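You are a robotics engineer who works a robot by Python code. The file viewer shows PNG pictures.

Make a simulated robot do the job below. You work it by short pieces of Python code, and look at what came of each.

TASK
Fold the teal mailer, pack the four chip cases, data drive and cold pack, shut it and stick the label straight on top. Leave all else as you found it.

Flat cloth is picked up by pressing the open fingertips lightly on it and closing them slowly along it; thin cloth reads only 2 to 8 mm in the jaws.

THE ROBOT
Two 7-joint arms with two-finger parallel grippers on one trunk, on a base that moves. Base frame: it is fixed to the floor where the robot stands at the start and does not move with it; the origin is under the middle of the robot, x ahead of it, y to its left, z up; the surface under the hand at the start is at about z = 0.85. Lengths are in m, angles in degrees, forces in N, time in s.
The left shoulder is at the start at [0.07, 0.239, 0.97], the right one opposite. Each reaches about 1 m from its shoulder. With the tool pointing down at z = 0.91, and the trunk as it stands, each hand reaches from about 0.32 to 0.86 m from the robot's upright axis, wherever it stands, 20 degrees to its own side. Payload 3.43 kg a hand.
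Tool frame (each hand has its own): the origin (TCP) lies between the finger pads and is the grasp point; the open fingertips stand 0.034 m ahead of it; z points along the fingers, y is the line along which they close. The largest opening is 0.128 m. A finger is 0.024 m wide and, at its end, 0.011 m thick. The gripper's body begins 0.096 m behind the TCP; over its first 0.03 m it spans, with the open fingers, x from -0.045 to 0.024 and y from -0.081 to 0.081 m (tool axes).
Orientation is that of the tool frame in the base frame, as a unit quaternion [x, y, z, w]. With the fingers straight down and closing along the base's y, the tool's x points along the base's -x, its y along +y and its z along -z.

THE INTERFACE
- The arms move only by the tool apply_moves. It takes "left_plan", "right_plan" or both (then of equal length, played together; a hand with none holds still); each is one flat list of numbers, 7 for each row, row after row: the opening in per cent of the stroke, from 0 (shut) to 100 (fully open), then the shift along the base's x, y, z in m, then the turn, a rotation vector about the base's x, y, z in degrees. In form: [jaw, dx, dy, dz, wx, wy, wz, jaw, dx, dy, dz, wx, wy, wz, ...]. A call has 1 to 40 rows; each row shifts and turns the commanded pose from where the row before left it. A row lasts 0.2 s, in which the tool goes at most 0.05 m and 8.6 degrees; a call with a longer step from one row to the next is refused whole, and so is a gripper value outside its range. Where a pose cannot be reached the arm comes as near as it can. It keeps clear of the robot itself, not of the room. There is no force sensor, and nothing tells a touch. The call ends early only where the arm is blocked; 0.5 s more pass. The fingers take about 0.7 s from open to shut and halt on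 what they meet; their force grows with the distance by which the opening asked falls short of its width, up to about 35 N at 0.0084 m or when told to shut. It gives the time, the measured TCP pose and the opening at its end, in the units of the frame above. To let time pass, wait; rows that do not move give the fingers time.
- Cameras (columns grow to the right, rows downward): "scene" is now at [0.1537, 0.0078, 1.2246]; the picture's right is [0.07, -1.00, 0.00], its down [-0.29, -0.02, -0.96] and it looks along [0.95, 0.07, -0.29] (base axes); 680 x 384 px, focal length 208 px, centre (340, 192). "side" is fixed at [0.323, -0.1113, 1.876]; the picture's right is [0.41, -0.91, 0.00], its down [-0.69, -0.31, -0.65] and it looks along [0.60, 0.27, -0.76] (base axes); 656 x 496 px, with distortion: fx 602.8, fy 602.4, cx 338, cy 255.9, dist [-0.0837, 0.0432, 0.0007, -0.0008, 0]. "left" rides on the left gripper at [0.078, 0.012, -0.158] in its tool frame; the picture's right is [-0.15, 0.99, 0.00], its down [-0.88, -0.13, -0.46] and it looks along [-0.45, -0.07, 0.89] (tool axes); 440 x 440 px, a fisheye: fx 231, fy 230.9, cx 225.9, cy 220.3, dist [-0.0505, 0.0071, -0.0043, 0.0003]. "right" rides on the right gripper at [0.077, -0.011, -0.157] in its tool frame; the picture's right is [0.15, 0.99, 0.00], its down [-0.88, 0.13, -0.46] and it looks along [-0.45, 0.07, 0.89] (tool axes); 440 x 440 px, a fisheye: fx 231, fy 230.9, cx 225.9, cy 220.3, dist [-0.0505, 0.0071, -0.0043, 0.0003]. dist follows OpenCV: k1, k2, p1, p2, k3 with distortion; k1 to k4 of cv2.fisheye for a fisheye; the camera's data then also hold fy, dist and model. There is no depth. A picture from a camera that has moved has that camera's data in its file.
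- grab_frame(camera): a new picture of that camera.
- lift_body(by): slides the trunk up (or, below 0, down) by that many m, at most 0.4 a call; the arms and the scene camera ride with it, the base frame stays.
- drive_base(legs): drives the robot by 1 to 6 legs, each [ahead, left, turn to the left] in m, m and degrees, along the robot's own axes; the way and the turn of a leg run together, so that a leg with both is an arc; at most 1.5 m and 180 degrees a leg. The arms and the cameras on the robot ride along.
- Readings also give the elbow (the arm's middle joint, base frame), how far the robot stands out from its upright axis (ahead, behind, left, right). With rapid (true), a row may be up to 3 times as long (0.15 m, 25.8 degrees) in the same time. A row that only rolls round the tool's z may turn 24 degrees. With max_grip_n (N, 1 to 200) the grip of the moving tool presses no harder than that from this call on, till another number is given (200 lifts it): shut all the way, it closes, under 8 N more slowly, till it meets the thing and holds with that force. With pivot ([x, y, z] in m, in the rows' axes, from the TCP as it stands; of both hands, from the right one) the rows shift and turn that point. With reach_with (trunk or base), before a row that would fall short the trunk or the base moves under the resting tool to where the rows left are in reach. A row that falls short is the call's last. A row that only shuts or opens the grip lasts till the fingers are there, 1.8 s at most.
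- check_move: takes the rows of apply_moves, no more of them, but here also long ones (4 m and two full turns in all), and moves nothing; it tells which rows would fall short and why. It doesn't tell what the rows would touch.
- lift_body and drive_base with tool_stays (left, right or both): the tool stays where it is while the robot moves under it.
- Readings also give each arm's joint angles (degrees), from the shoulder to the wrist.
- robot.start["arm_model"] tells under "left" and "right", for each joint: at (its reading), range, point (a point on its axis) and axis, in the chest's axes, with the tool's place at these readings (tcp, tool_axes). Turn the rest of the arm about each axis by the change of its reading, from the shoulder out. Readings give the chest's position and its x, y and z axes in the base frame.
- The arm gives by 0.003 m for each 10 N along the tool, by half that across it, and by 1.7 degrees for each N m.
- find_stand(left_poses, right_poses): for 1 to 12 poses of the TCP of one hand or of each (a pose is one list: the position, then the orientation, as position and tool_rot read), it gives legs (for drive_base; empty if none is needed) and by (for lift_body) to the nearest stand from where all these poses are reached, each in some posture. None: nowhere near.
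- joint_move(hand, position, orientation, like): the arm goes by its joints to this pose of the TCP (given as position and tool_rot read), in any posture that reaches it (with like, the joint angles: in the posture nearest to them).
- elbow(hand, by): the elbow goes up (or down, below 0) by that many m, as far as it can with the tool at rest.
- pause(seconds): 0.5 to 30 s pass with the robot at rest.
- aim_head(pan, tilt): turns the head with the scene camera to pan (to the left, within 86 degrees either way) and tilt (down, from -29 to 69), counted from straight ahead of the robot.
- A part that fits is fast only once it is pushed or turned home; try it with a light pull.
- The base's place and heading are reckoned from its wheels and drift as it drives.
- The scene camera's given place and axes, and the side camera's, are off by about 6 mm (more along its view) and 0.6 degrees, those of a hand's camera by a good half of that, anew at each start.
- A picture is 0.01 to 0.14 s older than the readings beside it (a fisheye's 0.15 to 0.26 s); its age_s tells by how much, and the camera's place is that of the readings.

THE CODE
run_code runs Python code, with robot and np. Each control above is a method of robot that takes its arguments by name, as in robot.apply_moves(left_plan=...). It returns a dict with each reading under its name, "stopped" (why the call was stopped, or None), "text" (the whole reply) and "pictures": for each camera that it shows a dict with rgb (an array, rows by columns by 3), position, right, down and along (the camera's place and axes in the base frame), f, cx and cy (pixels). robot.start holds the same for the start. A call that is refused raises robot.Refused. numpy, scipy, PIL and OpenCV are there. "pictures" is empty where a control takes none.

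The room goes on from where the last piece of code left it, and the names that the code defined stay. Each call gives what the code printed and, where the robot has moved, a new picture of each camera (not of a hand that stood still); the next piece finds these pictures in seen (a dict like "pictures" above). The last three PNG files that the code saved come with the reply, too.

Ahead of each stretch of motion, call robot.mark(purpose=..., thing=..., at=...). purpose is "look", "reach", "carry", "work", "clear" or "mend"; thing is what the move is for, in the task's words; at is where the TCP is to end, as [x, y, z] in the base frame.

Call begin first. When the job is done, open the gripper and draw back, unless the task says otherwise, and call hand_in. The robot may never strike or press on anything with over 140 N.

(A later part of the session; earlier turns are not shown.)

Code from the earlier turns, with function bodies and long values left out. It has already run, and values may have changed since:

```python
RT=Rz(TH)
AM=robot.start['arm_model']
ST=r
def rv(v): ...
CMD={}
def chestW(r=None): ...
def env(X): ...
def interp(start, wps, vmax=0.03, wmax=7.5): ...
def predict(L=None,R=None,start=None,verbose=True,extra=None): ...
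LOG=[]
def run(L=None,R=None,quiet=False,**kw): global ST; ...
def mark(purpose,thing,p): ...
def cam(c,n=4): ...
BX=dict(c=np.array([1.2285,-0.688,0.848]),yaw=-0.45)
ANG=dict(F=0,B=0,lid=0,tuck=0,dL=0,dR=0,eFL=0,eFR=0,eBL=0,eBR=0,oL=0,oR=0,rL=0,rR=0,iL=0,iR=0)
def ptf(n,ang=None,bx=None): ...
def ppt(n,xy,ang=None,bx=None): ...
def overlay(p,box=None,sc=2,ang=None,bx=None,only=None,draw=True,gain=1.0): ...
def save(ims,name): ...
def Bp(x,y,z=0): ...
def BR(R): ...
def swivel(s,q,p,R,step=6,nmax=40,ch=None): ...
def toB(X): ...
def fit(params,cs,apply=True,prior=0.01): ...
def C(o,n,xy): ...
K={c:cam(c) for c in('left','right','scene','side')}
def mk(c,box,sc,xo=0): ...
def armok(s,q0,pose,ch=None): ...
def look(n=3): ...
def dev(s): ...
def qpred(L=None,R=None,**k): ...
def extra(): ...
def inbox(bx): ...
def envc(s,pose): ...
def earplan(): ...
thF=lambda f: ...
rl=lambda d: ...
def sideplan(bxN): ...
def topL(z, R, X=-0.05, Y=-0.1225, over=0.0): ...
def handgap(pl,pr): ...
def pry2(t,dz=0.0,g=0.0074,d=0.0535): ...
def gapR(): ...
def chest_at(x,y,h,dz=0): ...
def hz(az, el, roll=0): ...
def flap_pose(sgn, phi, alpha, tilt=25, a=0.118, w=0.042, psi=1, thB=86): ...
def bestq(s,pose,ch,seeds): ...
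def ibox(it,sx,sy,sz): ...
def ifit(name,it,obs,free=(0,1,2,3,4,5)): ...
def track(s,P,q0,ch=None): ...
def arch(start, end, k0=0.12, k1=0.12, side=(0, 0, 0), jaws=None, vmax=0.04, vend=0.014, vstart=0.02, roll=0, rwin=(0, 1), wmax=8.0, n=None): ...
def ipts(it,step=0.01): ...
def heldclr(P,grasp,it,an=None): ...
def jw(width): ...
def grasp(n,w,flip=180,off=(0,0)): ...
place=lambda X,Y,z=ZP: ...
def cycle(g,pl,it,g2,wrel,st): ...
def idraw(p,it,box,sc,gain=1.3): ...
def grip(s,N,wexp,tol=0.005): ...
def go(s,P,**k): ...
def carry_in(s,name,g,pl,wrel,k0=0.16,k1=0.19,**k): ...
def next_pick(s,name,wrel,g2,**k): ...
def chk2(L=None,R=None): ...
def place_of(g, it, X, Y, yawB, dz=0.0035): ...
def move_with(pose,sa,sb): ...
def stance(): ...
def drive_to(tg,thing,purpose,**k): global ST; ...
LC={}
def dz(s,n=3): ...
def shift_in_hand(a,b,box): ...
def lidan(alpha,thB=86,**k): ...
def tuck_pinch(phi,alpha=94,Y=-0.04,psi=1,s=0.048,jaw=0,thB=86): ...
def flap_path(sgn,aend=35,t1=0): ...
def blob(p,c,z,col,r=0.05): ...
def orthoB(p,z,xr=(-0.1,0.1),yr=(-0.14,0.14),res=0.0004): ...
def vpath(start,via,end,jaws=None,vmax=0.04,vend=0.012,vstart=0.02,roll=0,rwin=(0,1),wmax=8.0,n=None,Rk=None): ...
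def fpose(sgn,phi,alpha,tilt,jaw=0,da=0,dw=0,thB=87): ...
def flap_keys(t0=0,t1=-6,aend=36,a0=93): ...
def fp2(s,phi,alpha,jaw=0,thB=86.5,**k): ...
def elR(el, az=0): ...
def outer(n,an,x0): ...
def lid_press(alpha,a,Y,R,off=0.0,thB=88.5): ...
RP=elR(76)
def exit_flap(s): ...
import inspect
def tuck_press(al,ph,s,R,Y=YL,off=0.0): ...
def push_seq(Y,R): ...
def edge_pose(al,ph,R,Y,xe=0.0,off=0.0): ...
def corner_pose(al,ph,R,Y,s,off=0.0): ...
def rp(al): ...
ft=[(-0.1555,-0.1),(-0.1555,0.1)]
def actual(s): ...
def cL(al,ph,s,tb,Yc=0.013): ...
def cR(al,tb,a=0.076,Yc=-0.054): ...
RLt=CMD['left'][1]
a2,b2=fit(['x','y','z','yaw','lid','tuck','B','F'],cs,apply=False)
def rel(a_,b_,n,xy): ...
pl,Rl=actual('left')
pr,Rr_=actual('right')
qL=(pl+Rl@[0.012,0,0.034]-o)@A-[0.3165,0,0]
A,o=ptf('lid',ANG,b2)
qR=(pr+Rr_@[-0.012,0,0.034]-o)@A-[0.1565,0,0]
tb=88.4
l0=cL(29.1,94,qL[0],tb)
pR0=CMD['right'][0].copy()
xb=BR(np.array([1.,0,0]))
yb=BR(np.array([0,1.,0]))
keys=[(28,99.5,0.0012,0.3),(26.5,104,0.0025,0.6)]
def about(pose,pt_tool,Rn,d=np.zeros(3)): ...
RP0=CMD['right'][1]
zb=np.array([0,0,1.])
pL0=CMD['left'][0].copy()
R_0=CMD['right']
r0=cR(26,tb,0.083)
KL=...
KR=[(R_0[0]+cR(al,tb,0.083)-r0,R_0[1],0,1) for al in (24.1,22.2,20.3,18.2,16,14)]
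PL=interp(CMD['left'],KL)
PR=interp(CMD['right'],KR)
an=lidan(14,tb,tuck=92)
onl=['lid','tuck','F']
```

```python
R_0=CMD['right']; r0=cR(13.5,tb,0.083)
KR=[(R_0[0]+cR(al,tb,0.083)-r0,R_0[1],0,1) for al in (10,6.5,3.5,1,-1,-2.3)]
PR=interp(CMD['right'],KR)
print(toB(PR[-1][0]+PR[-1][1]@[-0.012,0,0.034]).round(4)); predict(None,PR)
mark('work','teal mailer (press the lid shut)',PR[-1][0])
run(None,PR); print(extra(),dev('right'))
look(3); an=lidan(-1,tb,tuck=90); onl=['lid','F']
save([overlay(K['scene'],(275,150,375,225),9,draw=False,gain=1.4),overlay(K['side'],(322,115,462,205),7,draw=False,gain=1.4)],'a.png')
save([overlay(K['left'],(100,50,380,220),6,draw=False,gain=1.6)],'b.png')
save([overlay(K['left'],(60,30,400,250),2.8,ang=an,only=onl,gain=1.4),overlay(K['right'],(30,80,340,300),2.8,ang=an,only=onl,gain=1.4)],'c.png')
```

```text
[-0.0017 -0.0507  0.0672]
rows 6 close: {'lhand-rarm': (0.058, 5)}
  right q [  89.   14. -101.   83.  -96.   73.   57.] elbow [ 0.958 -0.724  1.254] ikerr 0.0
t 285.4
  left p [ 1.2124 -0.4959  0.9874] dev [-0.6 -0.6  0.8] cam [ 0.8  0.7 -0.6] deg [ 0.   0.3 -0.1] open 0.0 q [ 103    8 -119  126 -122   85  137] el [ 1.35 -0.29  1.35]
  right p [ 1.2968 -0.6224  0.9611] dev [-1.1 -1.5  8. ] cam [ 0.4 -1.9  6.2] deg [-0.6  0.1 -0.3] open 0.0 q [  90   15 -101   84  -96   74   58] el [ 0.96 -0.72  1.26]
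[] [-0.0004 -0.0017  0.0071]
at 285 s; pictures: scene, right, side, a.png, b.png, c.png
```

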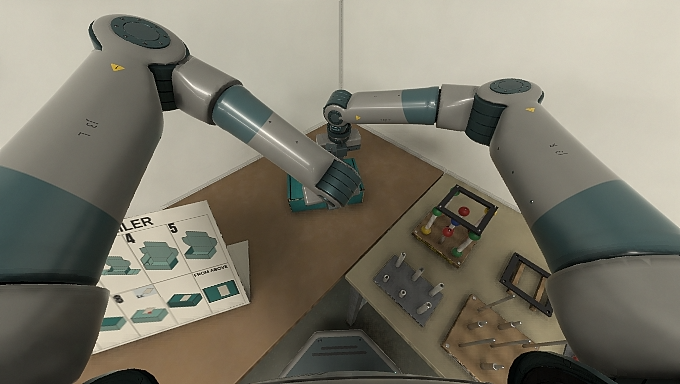

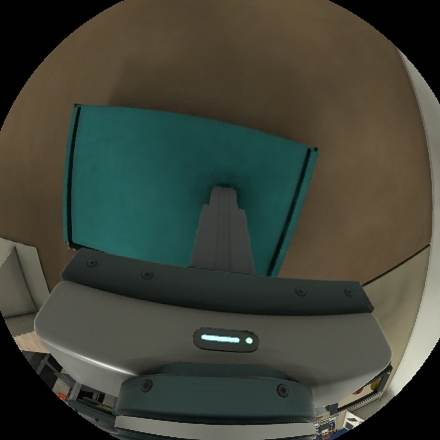

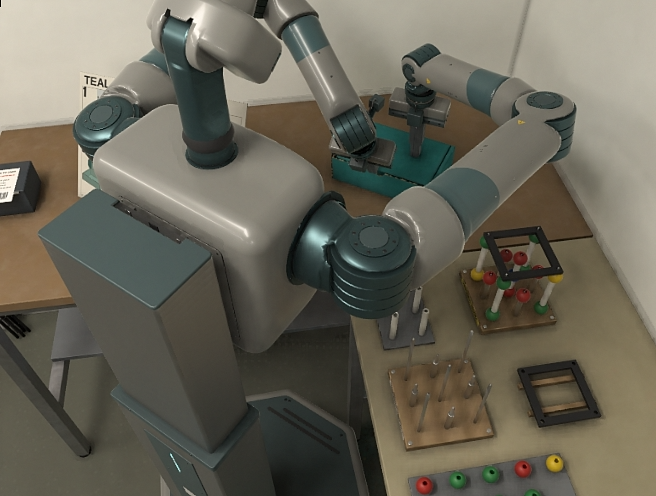

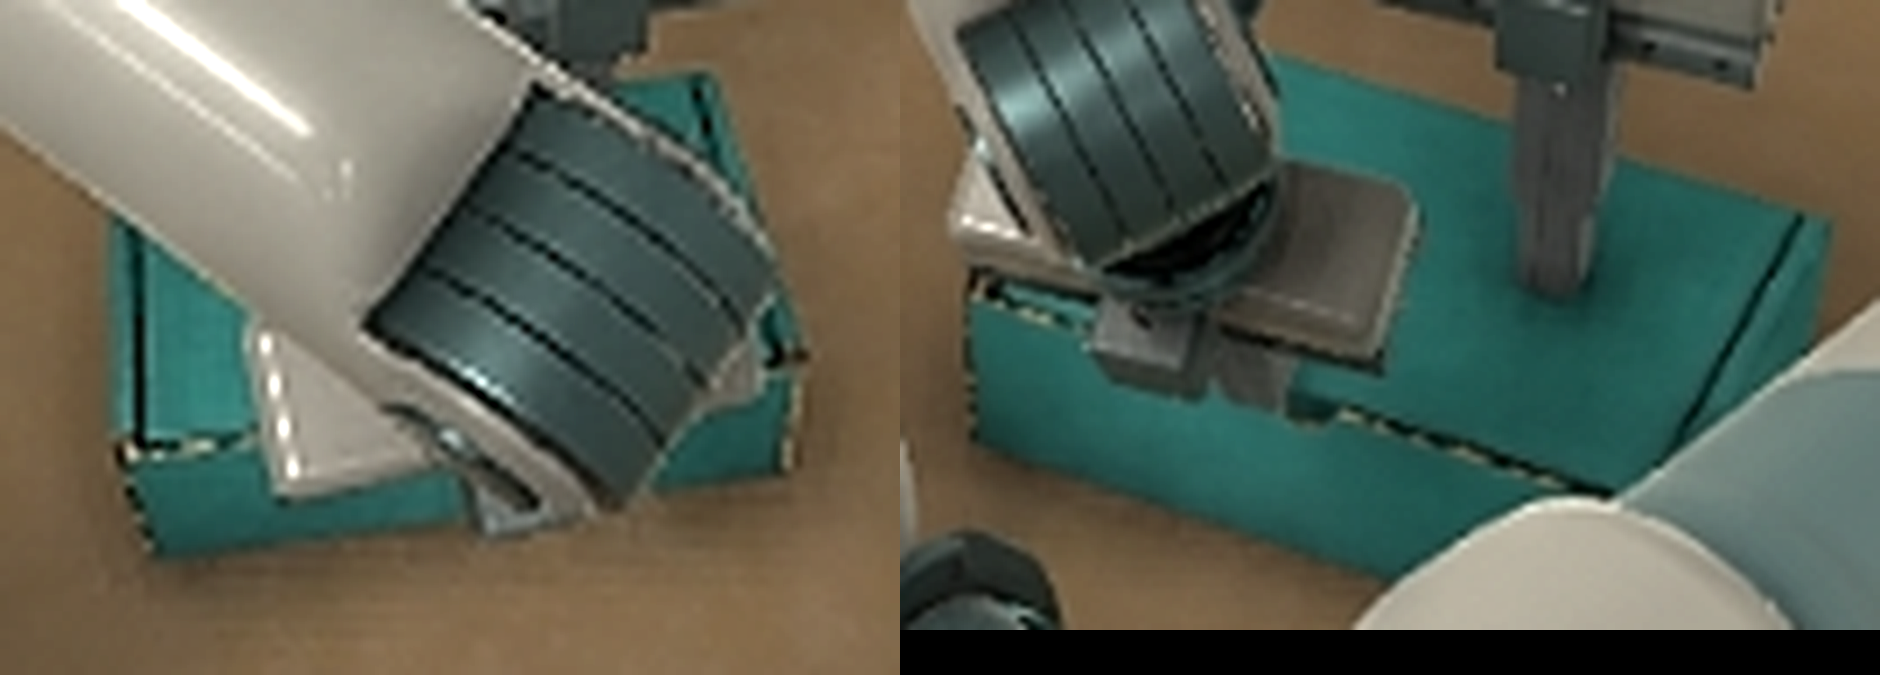

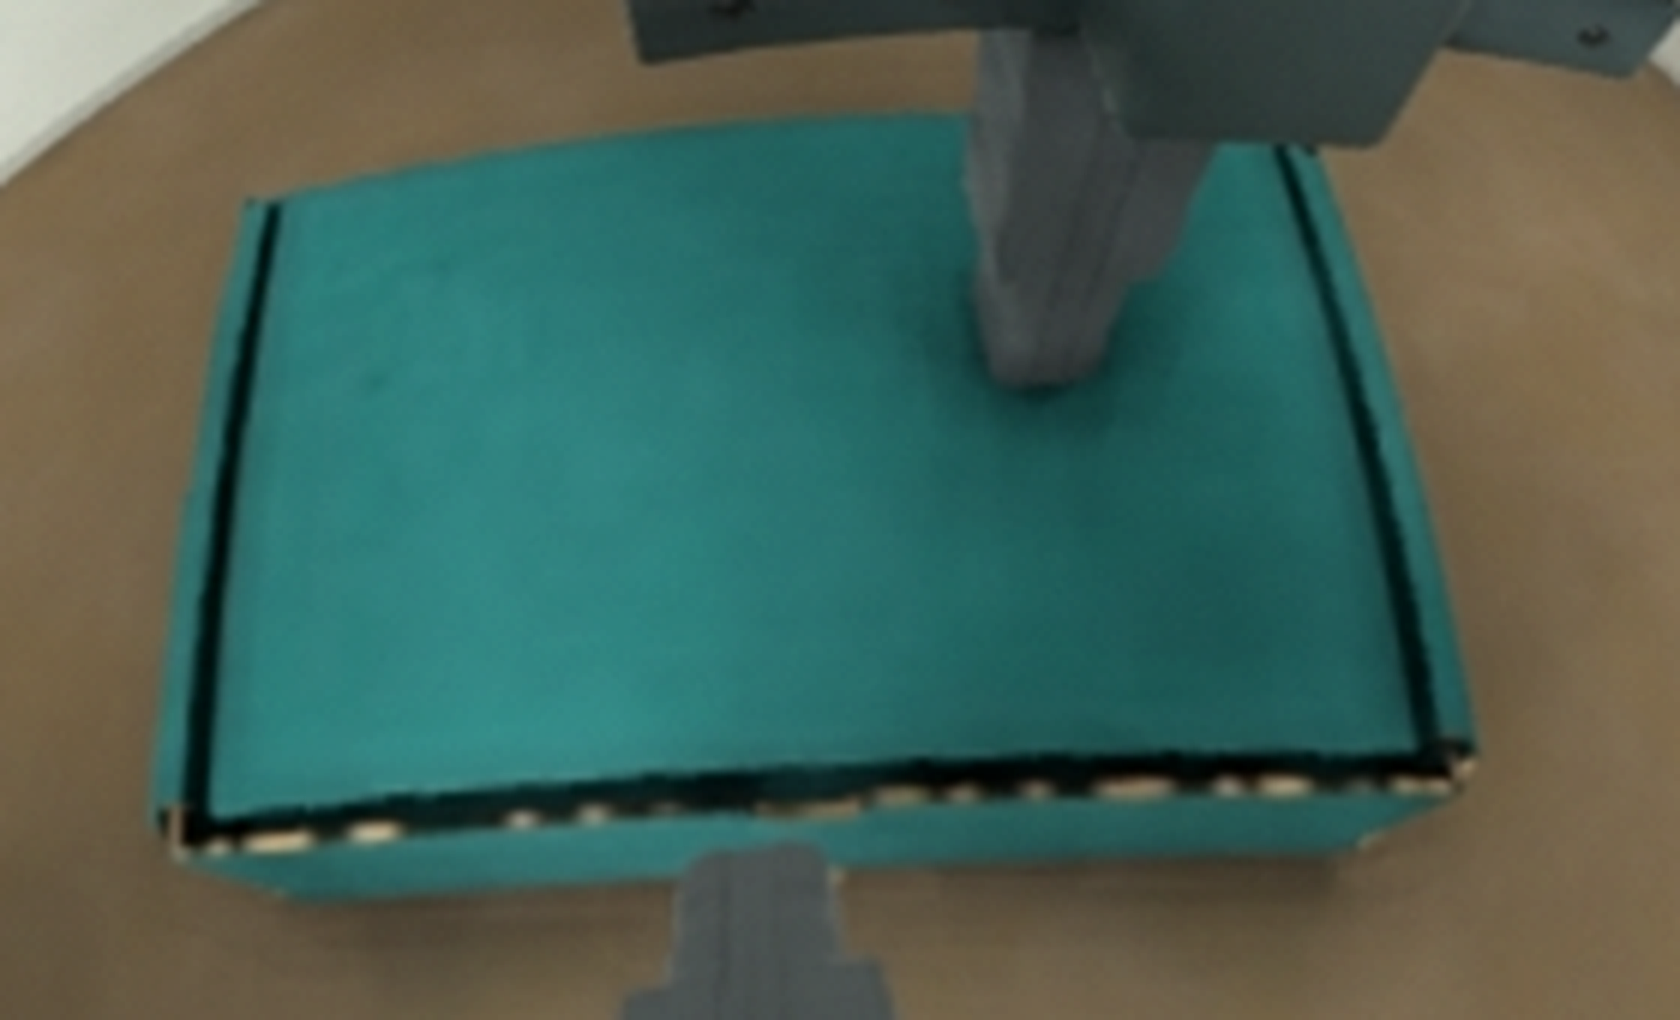

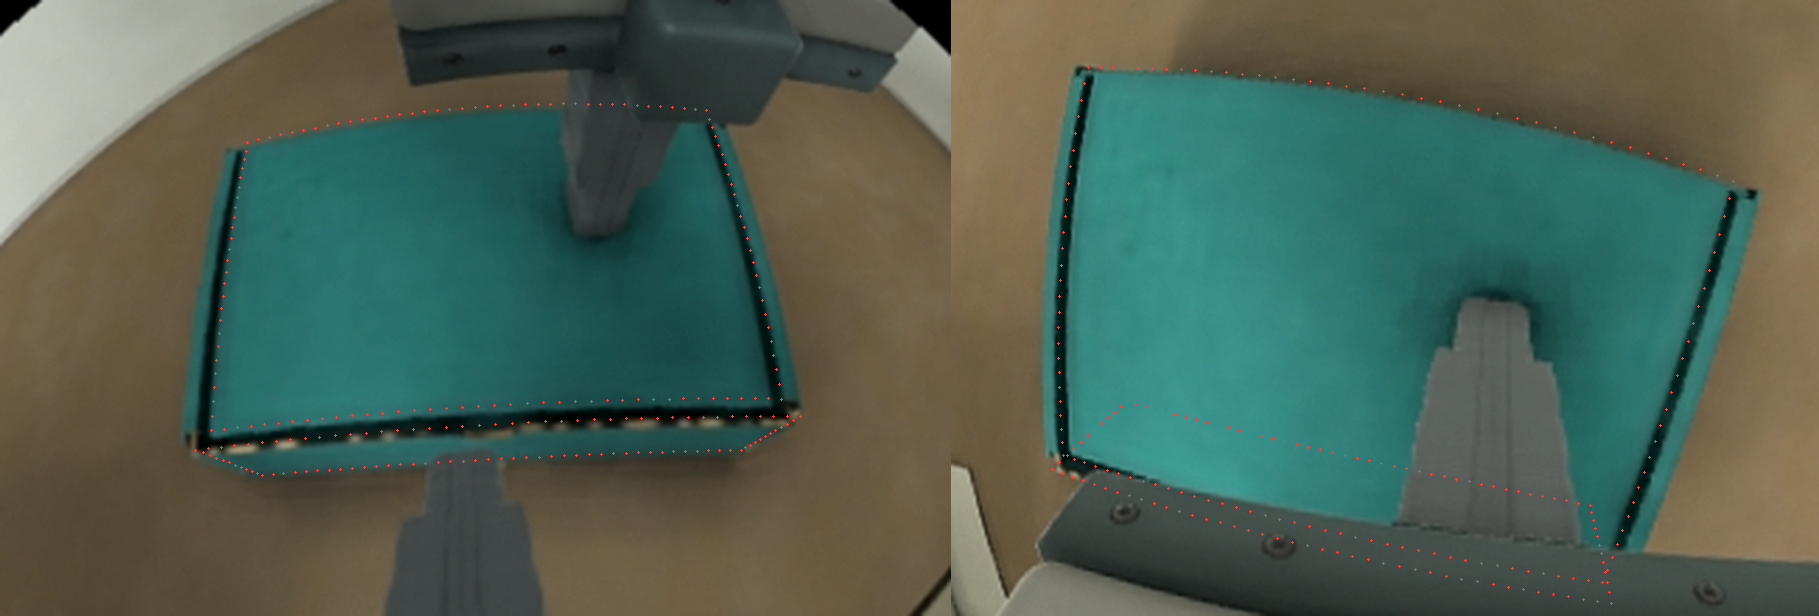

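```python
p_=cam('scene',8); K['scene']=p_
save([overlay(p_,(85,255,260,345),10,draw=False)],'a.png')
print(type(LC), LC.keys() if isinstance(LC,dict) else LC)
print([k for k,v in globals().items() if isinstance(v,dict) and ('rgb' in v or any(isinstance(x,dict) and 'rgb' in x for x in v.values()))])
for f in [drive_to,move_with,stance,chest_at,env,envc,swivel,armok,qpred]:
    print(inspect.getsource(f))
```

```text
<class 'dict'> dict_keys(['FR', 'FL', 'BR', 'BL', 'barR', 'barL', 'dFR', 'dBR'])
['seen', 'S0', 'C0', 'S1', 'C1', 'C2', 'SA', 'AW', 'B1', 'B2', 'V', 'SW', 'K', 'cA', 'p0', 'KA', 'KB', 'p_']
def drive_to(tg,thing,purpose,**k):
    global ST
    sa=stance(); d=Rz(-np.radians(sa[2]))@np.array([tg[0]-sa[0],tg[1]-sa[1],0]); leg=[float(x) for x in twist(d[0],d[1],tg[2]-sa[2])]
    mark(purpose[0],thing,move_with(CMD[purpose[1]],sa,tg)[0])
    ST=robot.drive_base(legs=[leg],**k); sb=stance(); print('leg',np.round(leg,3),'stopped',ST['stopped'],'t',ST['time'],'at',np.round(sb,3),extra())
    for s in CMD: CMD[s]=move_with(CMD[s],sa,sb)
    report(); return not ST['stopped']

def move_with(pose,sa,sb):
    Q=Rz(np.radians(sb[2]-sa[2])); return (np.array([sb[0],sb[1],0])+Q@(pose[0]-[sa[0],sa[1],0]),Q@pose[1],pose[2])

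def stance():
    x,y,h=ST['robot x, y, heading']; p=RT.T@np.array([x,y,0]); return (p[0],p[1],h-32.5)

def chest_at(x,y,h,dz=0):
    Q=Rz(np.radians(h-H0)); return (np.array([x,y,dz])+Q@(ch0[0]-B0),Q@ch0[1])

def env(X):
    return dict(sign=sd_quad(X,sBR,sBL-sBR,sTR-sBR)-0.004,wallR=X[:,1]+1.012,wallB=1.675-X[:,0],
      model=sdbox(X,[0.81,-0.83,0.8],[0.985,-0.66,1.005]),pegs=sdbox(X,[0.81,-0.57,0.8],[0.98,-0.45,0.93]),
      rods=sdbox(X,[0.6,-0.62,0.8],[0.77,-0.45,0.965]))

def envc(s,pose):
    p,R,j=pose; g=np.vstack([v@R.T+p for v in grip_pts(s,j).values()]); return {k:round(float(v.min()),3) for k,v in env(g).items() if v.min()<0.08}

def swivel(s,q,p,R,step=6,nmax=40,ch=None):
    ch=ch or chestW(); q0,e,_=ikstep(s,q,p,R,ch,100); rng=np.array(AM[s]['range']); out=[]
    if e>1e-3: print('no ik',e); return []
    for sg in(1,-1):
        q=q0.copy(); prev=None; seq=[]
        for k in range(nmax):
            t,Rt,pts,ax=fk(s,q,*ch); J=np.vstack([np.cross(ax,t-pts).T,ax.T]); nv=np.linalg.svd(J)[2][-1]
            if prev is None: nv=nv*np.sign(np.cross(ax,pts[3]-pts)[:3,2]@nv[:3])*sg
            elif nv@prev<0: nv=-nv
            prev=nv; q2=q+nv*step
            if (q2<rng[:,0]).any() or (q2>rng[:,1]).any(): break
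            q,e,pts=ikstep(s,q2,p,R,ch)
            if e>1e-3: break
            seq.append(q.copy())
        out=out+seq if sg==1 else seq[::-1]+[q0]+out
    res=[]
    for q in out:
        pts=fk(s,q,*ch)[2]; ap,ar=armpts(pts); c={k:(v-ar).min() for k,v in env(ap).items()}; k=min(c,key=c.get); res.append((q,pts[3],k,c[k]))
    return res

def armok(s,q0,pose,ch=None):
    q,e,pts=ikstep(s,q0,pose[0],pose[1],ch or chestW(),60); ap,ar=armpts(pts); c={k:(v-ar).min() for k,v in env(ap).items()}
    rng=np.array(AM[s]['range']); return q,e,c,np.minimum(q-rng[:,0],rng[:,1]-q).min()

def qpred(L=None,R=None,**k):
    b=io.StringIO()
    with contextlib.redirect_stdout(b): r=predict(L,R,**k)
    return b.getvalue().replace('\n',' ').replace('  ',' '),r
at 285 s; pictures: a.png
```

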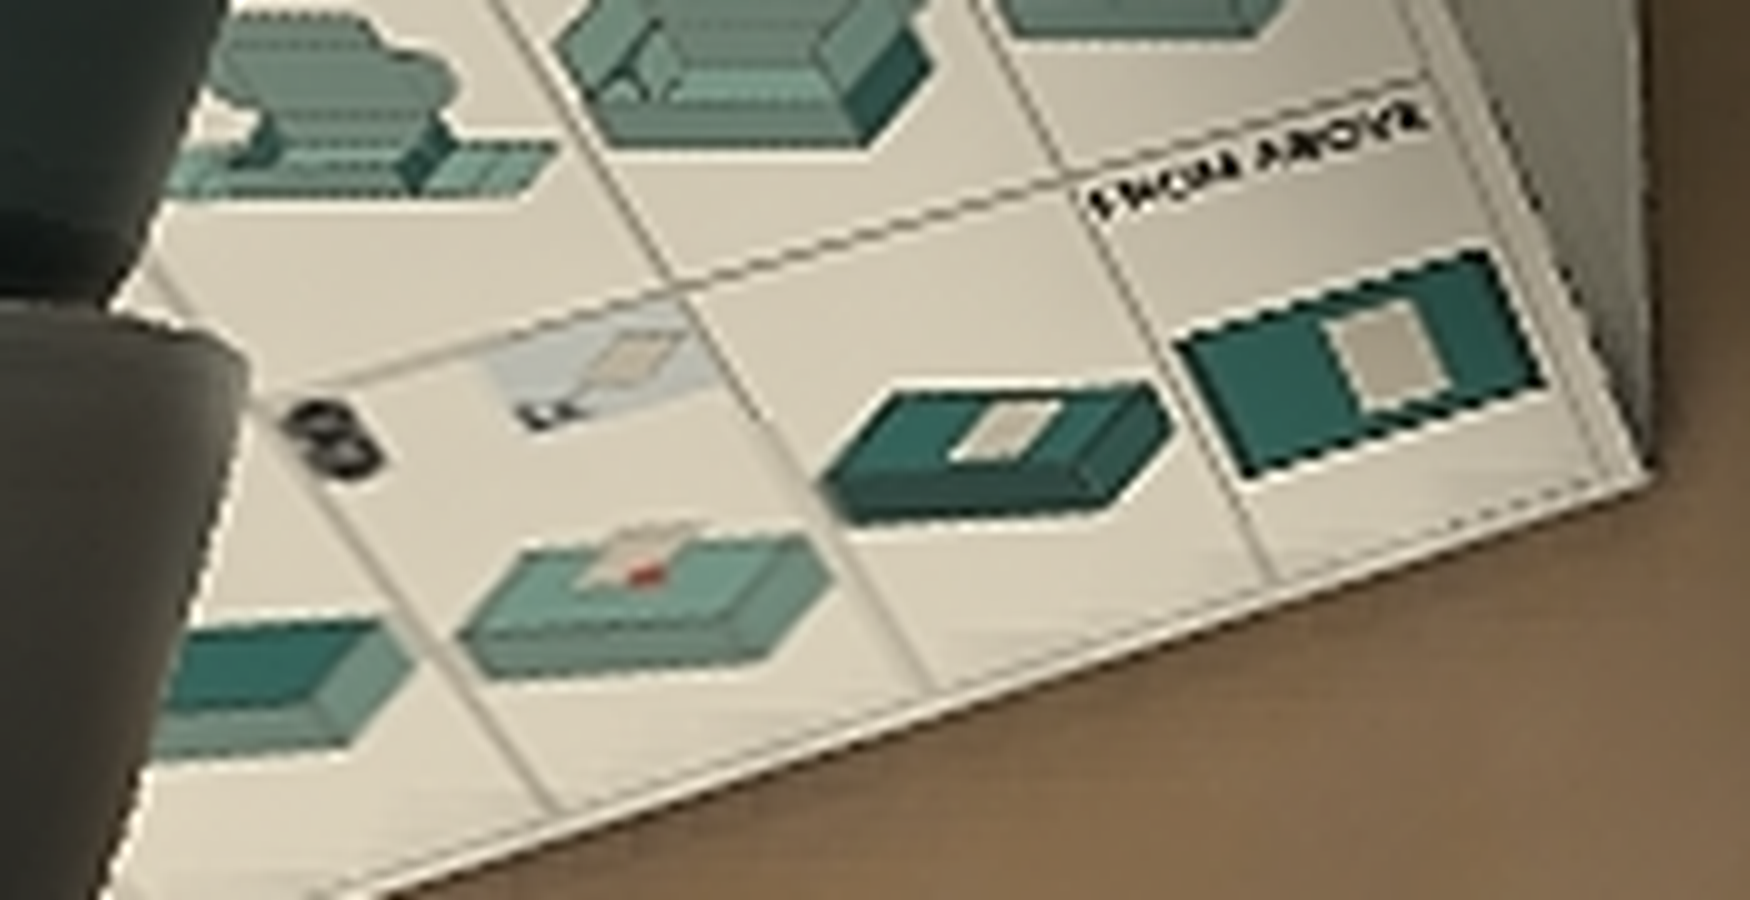

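```python
R_0=CMD['right']
PR=[(R_0[0]+zb*d,R_0[1],0) for d in (0.006,0.013,0.022)]
mark('clear','teal mailer (lid)',PR[-1][0])
run(None,PR); print(extra(),dev('right'))
Kb=dict(K); look(3)
save([overlay(Kb['left'],(100,50,380,220),3.3,draw=False,gain=1.6),overlay(K['left'],(100,50,380,220),3.3,draw=False,gain=1.6)],'b.png')
save([overlay(Kb['side'],(322,115,462,205),6.5,draw=False,gain=1.4),overlay(K['side'],(322,115,462,205),6.5,draw=False,gain=1.4)],'a.png')
print(sorted(set((round(float((RT.T@np.r_[l['robot x, y, heading'][:2],0])[0]),2),round(float((RT.T@np.r_[l['robot x, y, heading'][:2],0])[1]),2),round(l['robot x, y, heading'][2]-32.5)) for l in LOG if 'robot x, y, heading' in l)))
print({k:np.round(v,4) for k,v in LC.items()}); print(ST['text'])
```

```text
t 286.5
  left p [ 1.2129 -0.4959  0.9877] dev [-0.1 -0.7  1.1] cam [ 1.3  0.7 -0.4] deg [0.1 0.3 0. ] open 0.0 q [ 103    8 -119  126 -122   85  137] el [ 1.35 -0.29  1.35]
  right p [ 1.2982 -0.6219  0.9776] dev [ 0.4 -1.   2.5] cam [ 1.  -1.6  0.7] deg [-0.5 -0.  -0.3] open 0.0 q [  91   15 -100   85  -95   75   58] el [ 0.95 -0.73  1.27]
[] [ 0.0007 -0.0013  0.0016]
[(0.72, 0.05, 10), (0.8, -0.16, -42), (0.81, -0.16, -44)]
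{'FR': array([1.2852, 0.3197, 0.9172]), 'FL': array([1.2841, 0.3983, 0.9174]), 'BR': array([1.3997, 0.3213, 0.9216]), 'BL': array([1.3865, 0.3905, 0.9357]), 'barR': array([1.3156, 0.3107, 0.9156]), 'barL': array([1.3111, 0.4097, 0.9147]), 'dFR': array([1.3184, 0.3017, 0.9224]), 'dBR': array([1.4213, 0.3035, 0.9242])}
time: 286.5
left_position: [1.2894, 0.2334, 0.9877]
left_tool_rot: [0.954, 0.03, 0.298, -0.009]
left_opening: 0.0
left_joint angles: [103.1, 8.2, -118.8, 125.6, -121.8, 84.8, 136.8]
left_elbow: [1.2919, 0.4833, 1.3474]
right_position: [1.4291, 0.173, 0.9776]
right_tool_rot: [0.997, 0.028, 0.072, -0.003]
right_opening: 0.0
right_joint angles: [91.2, 14.9, -100.4, 84.6, -95.2, 75.4, 58.1]
right_elbow: [1.194, -0.1003, 1.2732]
right joints allow a turn about the tool's z of: [110.0, -230.0]
trunk travel left (down, up): [-0.75, 0.19]
robot x, y, heading: [0.7598, 0.2974, -9.6]
stands out: [0.75, 0.299, 0.357, 0.393]
chest position: [0.7684, 0.2972, 1.267]
chest axes: [[0.9859, -0.1672, -0.0047], [0.1672, 0.9859, 0.0002], [0.0046, -0.0009, 1.0]]
head pan, tilt: [-2.0, 50.0]
at 287 s; pictures: scene, right, side, b.png, a.png
```

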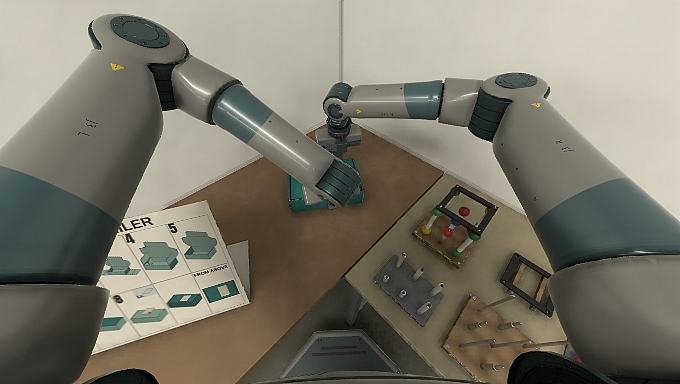

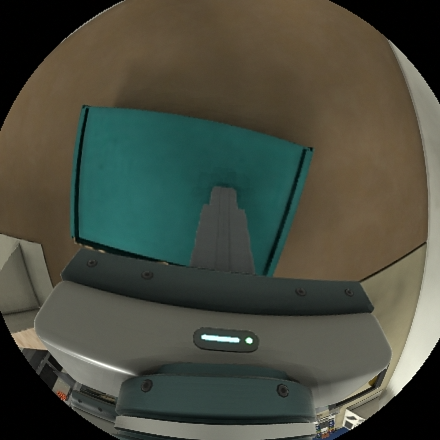

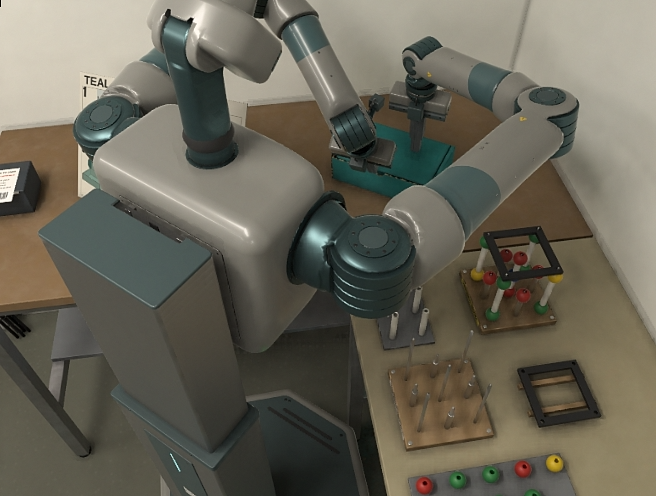

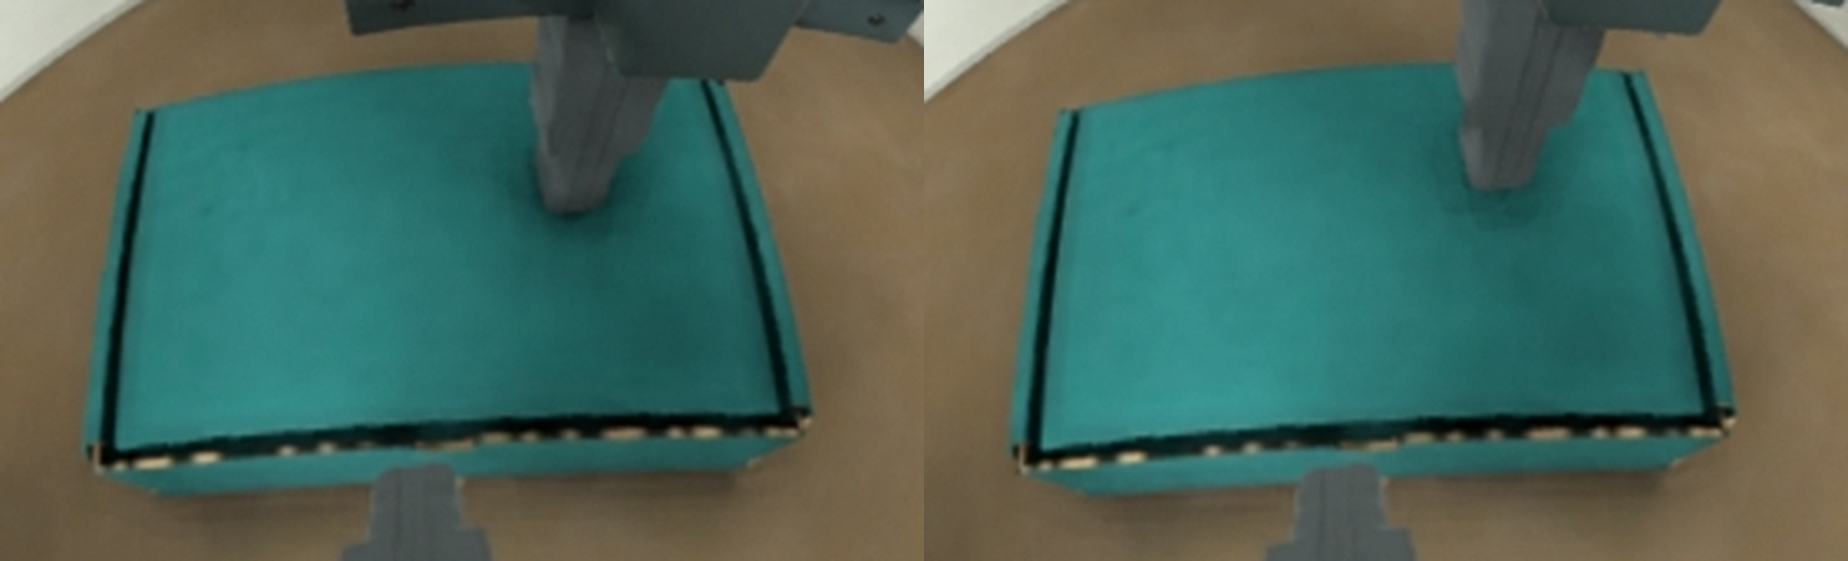

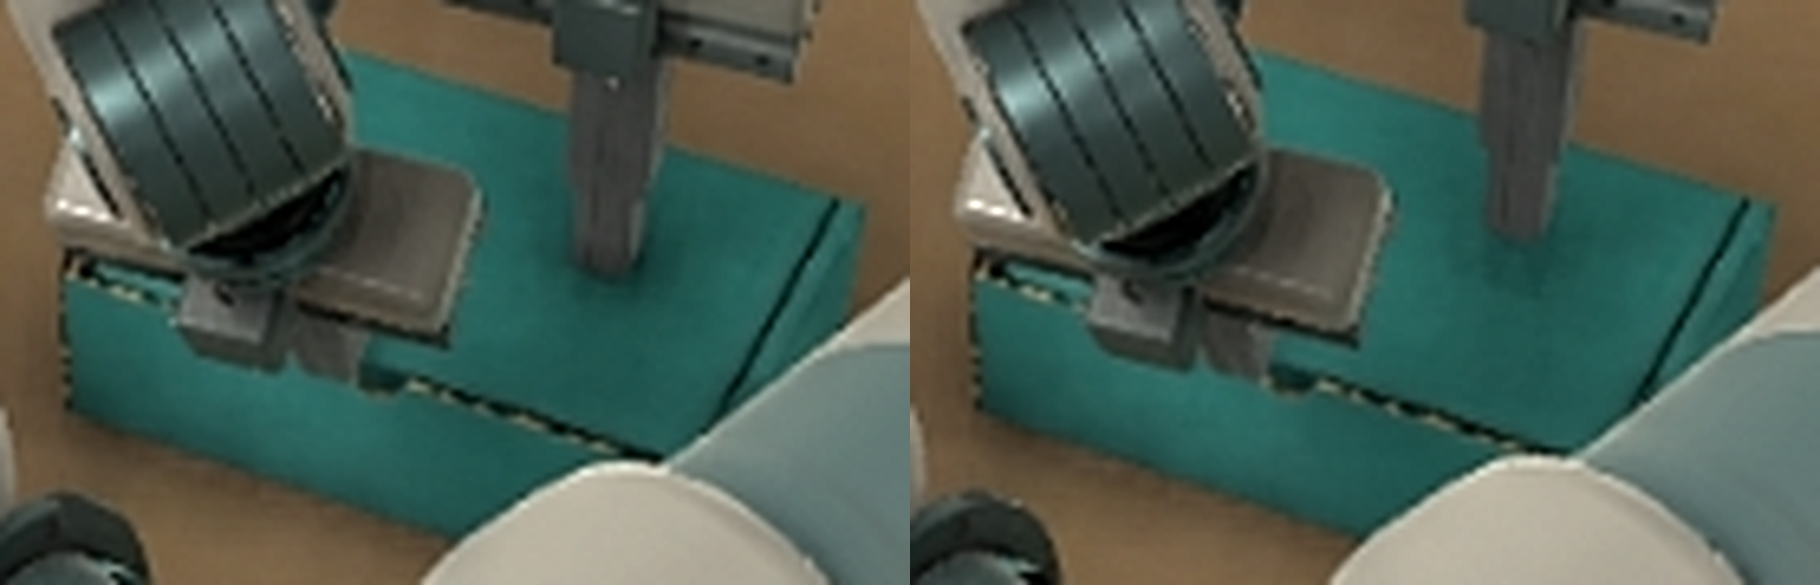

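```python
save([overlay(K['left'],(100,50,380,220),6,draw=False,gain=1.6)],'a.png')
save([overlay(K['right'],(50,85,330,285),6,draw=False,gain=1.6)],'b.png')
def tipW(pt,R,jaw=0): return (np.asarray(pt,float)-R[:,2]*0.034,R,jaw)
yawB=BX['yaw']
pick=tipW([1.306,0.359,0.922],hz(0,9),25); prepick=tipW([1.26,0.359,0.929],hz(0,9),25)
plc=tipW(Bp(-0.036,-0.018,0.077+0.026),hz(yawB,15),0)
hovR=tipW(Bp(0.06,-0.018,0.077+0.10),elR(92),0); prsR=tipW(Bp(0.045,-0.018,0.077),elR(92),0); prsR2=tipW(Bp(-0.05,-0.018,0.077),elR(88),0)
rng=np.array(AM['left']['range'])
for st in [(0.80,-0.157,-12),(0.775,-0.14,-12),(0.775,-0.14,-20),(0.775,-0.14,-5),(0.76,-0.11,-12),(0.80,-0.157,-25)]:
    ch=chest_at(*st,dz=0.30); s_=''
    for nm,s,ps,q0 in [('pick','left',pick,[60,60,-90,110,-90,80,60]),('plc','left',plc,[100,10,-120,110,-140,95,50]),('hov','right',hovR,ST['right_joint angles']),('prs','right',prsR2,ST['right_joint angles'])]:
        q,e,c,m=armok(s,q0,ps,ch); k=min(c,key=c.get); s_+='\n   %s q%s e%.3f m%.0f %s %.3f'%(nm,np.round(q),e,m,k,c[k])
    print(st,s_)
print(chestW(),chest_at(*stance(),dz=0.30))
```

```text
(0.8, -0.157, -12) 
   pick q[ -25.   27.    7.   64. -162.  -36.  106.] e0.000 m2 sign 0.316
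   plc q[  52.  -23. -115.   47. -164.   48.  172.] e0.178 m0 sign 0.165
   hov q[  73.   40. -106.   73.  -93.   62.   57.] e0.000 m41 wallR 0.228
   prs q[  65.   41. -112.   87. -114.   52.   81.] e0.000 m35 wallR 0.226
(0.775, -0.14, -12) 
   pick q[ -23.   26.    7.   64. -163.  -34.  105.] e0.000 m1 sign 0.316
   plc q[  53.  -23. -114.   43. -164.   43.  172.] e0.170 m0 sign 0.167
   hov q[  73.   37. -104.   64.  -90.   63.   51.] e0.000 m43 wallB 0.258
   prs q[  65.   40. -111.   81. -110.   51.   75.] e0.000 m36 wallR 0.249
(0.775, -0.14, -20) 
   pick q[ -29.   24.   15.   64. -162.  -37.  106.] e0.000 m2 sign 0.316
   plc q[  52.  -23. -113.   34. -164.   45.  172.] e0.175 m0 sign 0.186
   hov q[  73.   24. -103.   53.  -90.   66.   45.] e0.000 m44 wallB 0.258
   prs q[  66.   30. -110.   74. -107.   54.   69.] e0.000 m37 wallR 0.267
(0.775, -0.14, -5) 
   pick q[ -16.   32.   -8.   64. -151.  -33.   97.] e0.000 m13 sign 0.316
   plc q[  54.  -23. -115.   50. -164.   41.  172.] e0.172 m0 sign 0.153
   hov q[  73.   48. -106.   72.  -91.   61.   54.] e0.000 m41 wallR 0.242
   prs q[  64.   49. -112.   87. -112.   48.   80.] e0.000 m35 wallR 0.240
(0.76, -0.11, -12) 
   pick q[ -22.   24.    7.   67. -162.  -31.  102.] e0.000 m2 sign 0.316
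   plc q[  54.  -23. -113.   42. -164.   40.  172.] e0.166 m0 sign 0.162
   hov q[  72.   36. -103.   56.  -88.   64.   43.] e0.000 m44 wallB 0.258
   prs q[  65.   40. -110.   76. -105.   50.   68.] e0.000 m37 wallR 0.279
(0.8, -0.157, -25) 
   pick q[  12.   51. -128.   61.  -43. -101.   96.] e0.000 m14 sign 0.316
   plc q[  53.  -18. -111.   44. -164.   56.  172.] e0.194 m0 sign 0.177
   hov q[  73.   20. -104.   56.  -92.   66.   48.] e0.000 m43 wallB 0.258
   prs q[  66.   25. -111.   76. -110.   55.   71.] e0.000 m36 wallR 0.255
(array([ 0.8077, -0.1622,  1.267 ]), array([[ 0.7417,  0.6707,  0.0034],
       [-0.6707,  0.7417, -0.0032],
       [-0.0047,  0.0002,  1.    ]])) (array([ 0.8002, -0.157 ,  1.5704]), array([[ 0.7439,  0.6683,  0.004 ],
       [-0.6683,  0.7439, -0.0029],
       [-0.0049, -0.0006,  1.    ]]))
at 287 s; pictures: a.png, b.png
```

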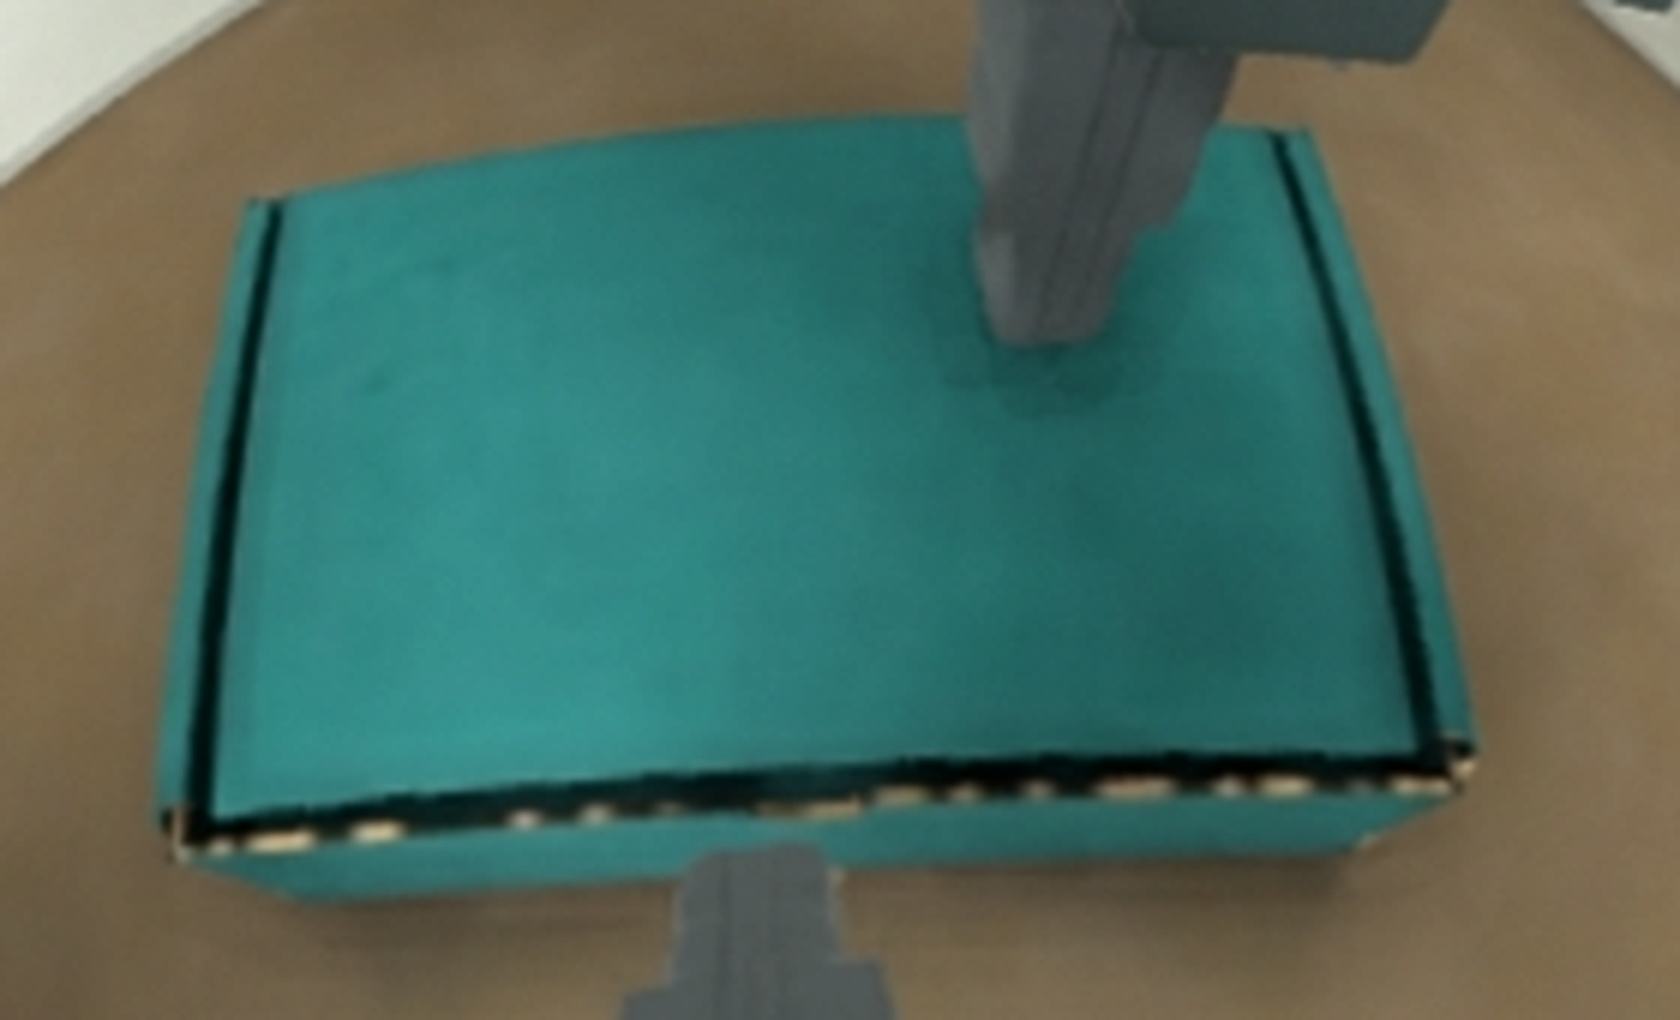

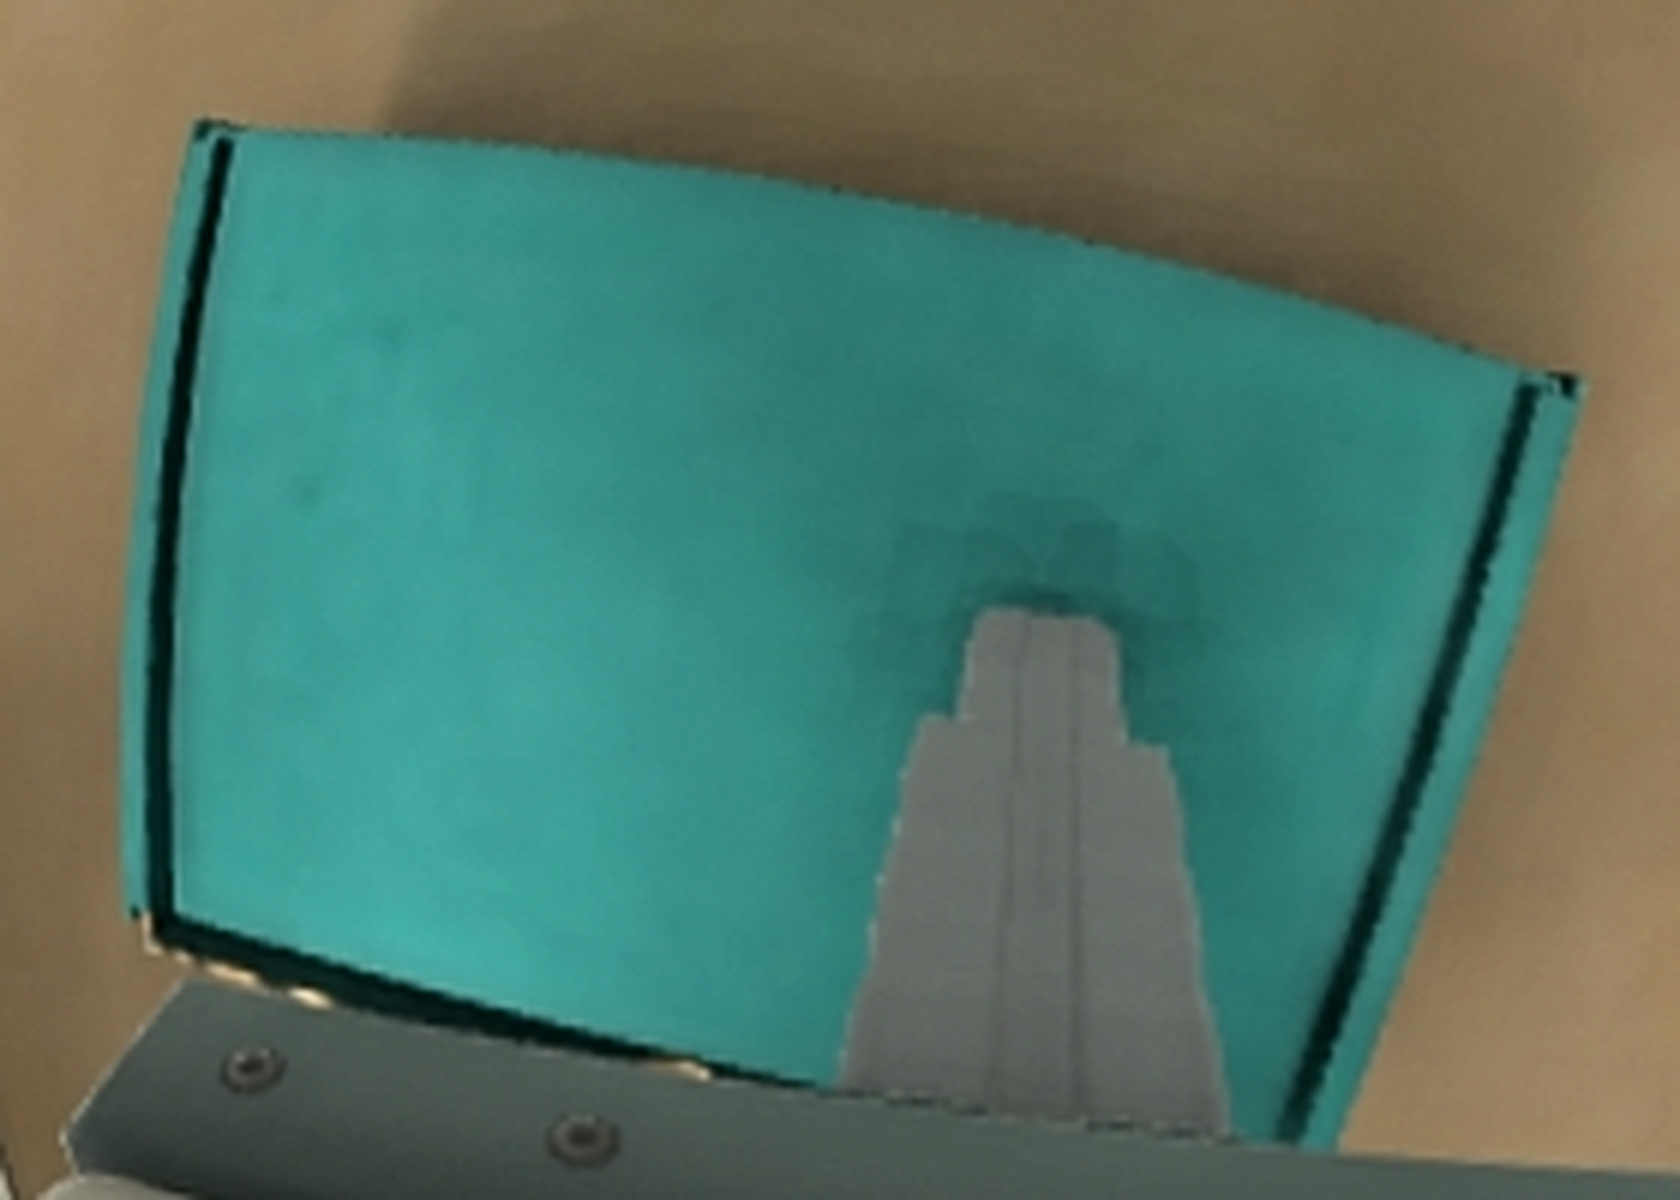

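```python
oL=mk('left',(100,50,380,220),6); oR=mk('right',(50,85,330,285),6); oS=mk('side',(322,115,462,205),6.5,910)
cs=[C(oL(210,820),'lid',(0.3165,0.1175)),C(oL(1413,752),'lid',(0.3165,-0.1175)),C(oL(283,200),'lid',(0.1565,0.1175)),C(oL(1272,130),'lid',(0.1565,-0.1175)),
    C(oR(234,130),'lid',(0.1565,0.1175)),C(oR(1520,372),'lid',(0.1565,-0.1175)),C(oR(177,912),'lid',(0.3165,0.1175)),
    C(oL(295,902),'F',(-0.0805,0.124)),C(oL(1345,850),'F',(-0.0805,-0.124)),C(oL(350,838),'F',ft),C(oL(1140,790),'F',ft),C(oS(1746,200),'lid',(0.1565,-0.119)),C(oS(982,408),'F',(-0.0805,0.124))]
ANG.update(lidan(-1,89,tuck=90)); a2,b2=fit(['x','y','z','yaw','lid','B','F'],cs,apply=False); print('alpha',180-a2['B']-a2['lid'])
ANG.update(a2); BX['c']=np.r_[b2['c'][:2],0.8505]; BX['yaw']=b2['yaw']; yawB=BX['yaw']
print('lid centre',toB(ppt('lid',[0.2365,0])).round(4))
for roll in (0,180):
  pick=tipW([1.306,0.359,0.922],hz(0,9,roll),25); plc=tipW(Bp(-0.036,-0.018,0.077+0.026),hz(yawB,15,roll),0)
  for st in [(0.80,-0.157,-12),(0.775,-0.14,-12),(0.775,-0.14,-22),(0.76,-0.11,-5)]:
    ch=chest_at(*st); s_=''
    for nm,s,ps,q0 in [('pick','left',pick,[80,60,-110,120,-120,80,-40 if roll else 140]),('plc','left',plc,[100,10,-120,110,-140,95,50 if roll else -130]),('hov','right',hovR,ST['right_joint angles']),('prs','right',prsR2,ST['right_joint angles'])]:
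        if roll==0 and s=='right': continue
        q,e,c,m=armok(s,q0,ps,ch); k=min(c,key=c.get); s_+='\n   %s q%s e%.3f m%.0f %s %.3f'%(nm,np.round(q),e,m,k,c[k])
    print(roll,st,s_)
```

```text
x 1322.2±0.8, y -574.7±0.7, z 848.9±1.1, yaw -34.3±0.2, lid 92.6±1.0, B 89.7±0.7, F 85.1±0.8 
 res [ 1.3 -0.2  1.2  0.8  0.9 -0.9  0.1 -0.2 -1.7  0.3 -1.1 -0.1 -1.3 -0.6
  3.9 -0.3 -0.7  0.2 -0.2  0.2 -0.5 -0.8 -0.2  0.5]
alpha -2.2791353998248525
lid centre [0.001  0.     0.0728]
0 (0.8, -0.157, -12) 
   pick q[ 128.  147. -144.  120. -164.    3.  122.] e0.010 m0 sign 0.318
   plc q[  89.  -23. -125.   98. -164.   88. -144.] e0.029 m0 sign 0.082
0 (0.775, -0.14, -12) 
   pick q[ 133.  147. -147.  120. -164.    7.  120.] e0.009 m0 sign 0.318
   plc q[  89.  -23. -126.   93. -164.   83. -145.] e0.028 m0 sign 0.096
0 (0.775, -0.14, -22) 
   pick q[ 118.  147. -136.  116. -164.   -1.  130.] e0.047 m0 sign 0.321
   plc q[  91.  -19. -133.   97. -164.   91. -134.] e0.000 m0 pegs 0.083
0 (0.76, -0.11, -5) 
   pick q[ -32.   32.   22.  123. -164.   16.  112.] e0.000 m0 sign 0.316
   plc q[  87.  -23. -118.   88. -164.   70. -157.] e0.070 m0 sign 0.098
180 (0.8, -0.157, -12) 
   pick q[ 128.  147. -144.  120. -164.    3.  -58.] e0.010 m0 sign 0.318
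   plc q[  89.  -23. -125.   98. -164.   88.   36.] e0.029 m0 sign 0.082
   hov q[  99.   48. -100.   88.  -82.   88.   62.] e0.000 m27 wallR 0.189
   prs q[  92.   54. -105.  114.  -96.   77.   83.] e0.000 m30 wallR 0.165
180 (0.775, -0.14, -12) 
   pick q[ 133.  147. -147.  120. -164.    7.  -60.] e0.009 m0 sign 0.318
   plc q[  89.  -23. -126.   93. -164.   83.   35.] e0.028 m0 sign 0.096
   hov q[  98.   45. -100.   81.  -82.   88.   57.] e0.000 m27 wallR 0.216
   prs q[  92.   53. -104.  108.  -95.   77.   78.] e0.000 m36 wallR 0.186
180 (0.775, -0.14, -22) 
   pick q[ 118.  147. -136.  116. -164.   -1.  -50.] e0.047 m0 sign 0.321
   plc q[  91.  -19. -133.   97. -164.   91.   46.] e0.000 m0 pegs 0.083
   hov q[ 97.  29. -98.  69. -81.  88.  51.] e0.000 m27 model 0.245
   prs q[  91.   38. -103.  100.  -93.   77.   74.] e0.000 m38 model 0.199
180 (0.76, -0.11, -5) 
   pick q[ -32.   32.   22.  123. -164.   16.  -68.] e0.000 m0 sign 0.316
   plc q[  87.  -23. -118.   88. -164.   70.   23.] e0.070 m0 sign 0.098
   hov q[  99.   56. -101.   81.  -83.   89.   54.] e0.000 m26 wallR 0.235
   prs q[  93.   64. -105.  108.  -95.   77.   74.] e0.000 m36 model 0.202
at 287 s; pictures: none, as the robot has not moved
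```

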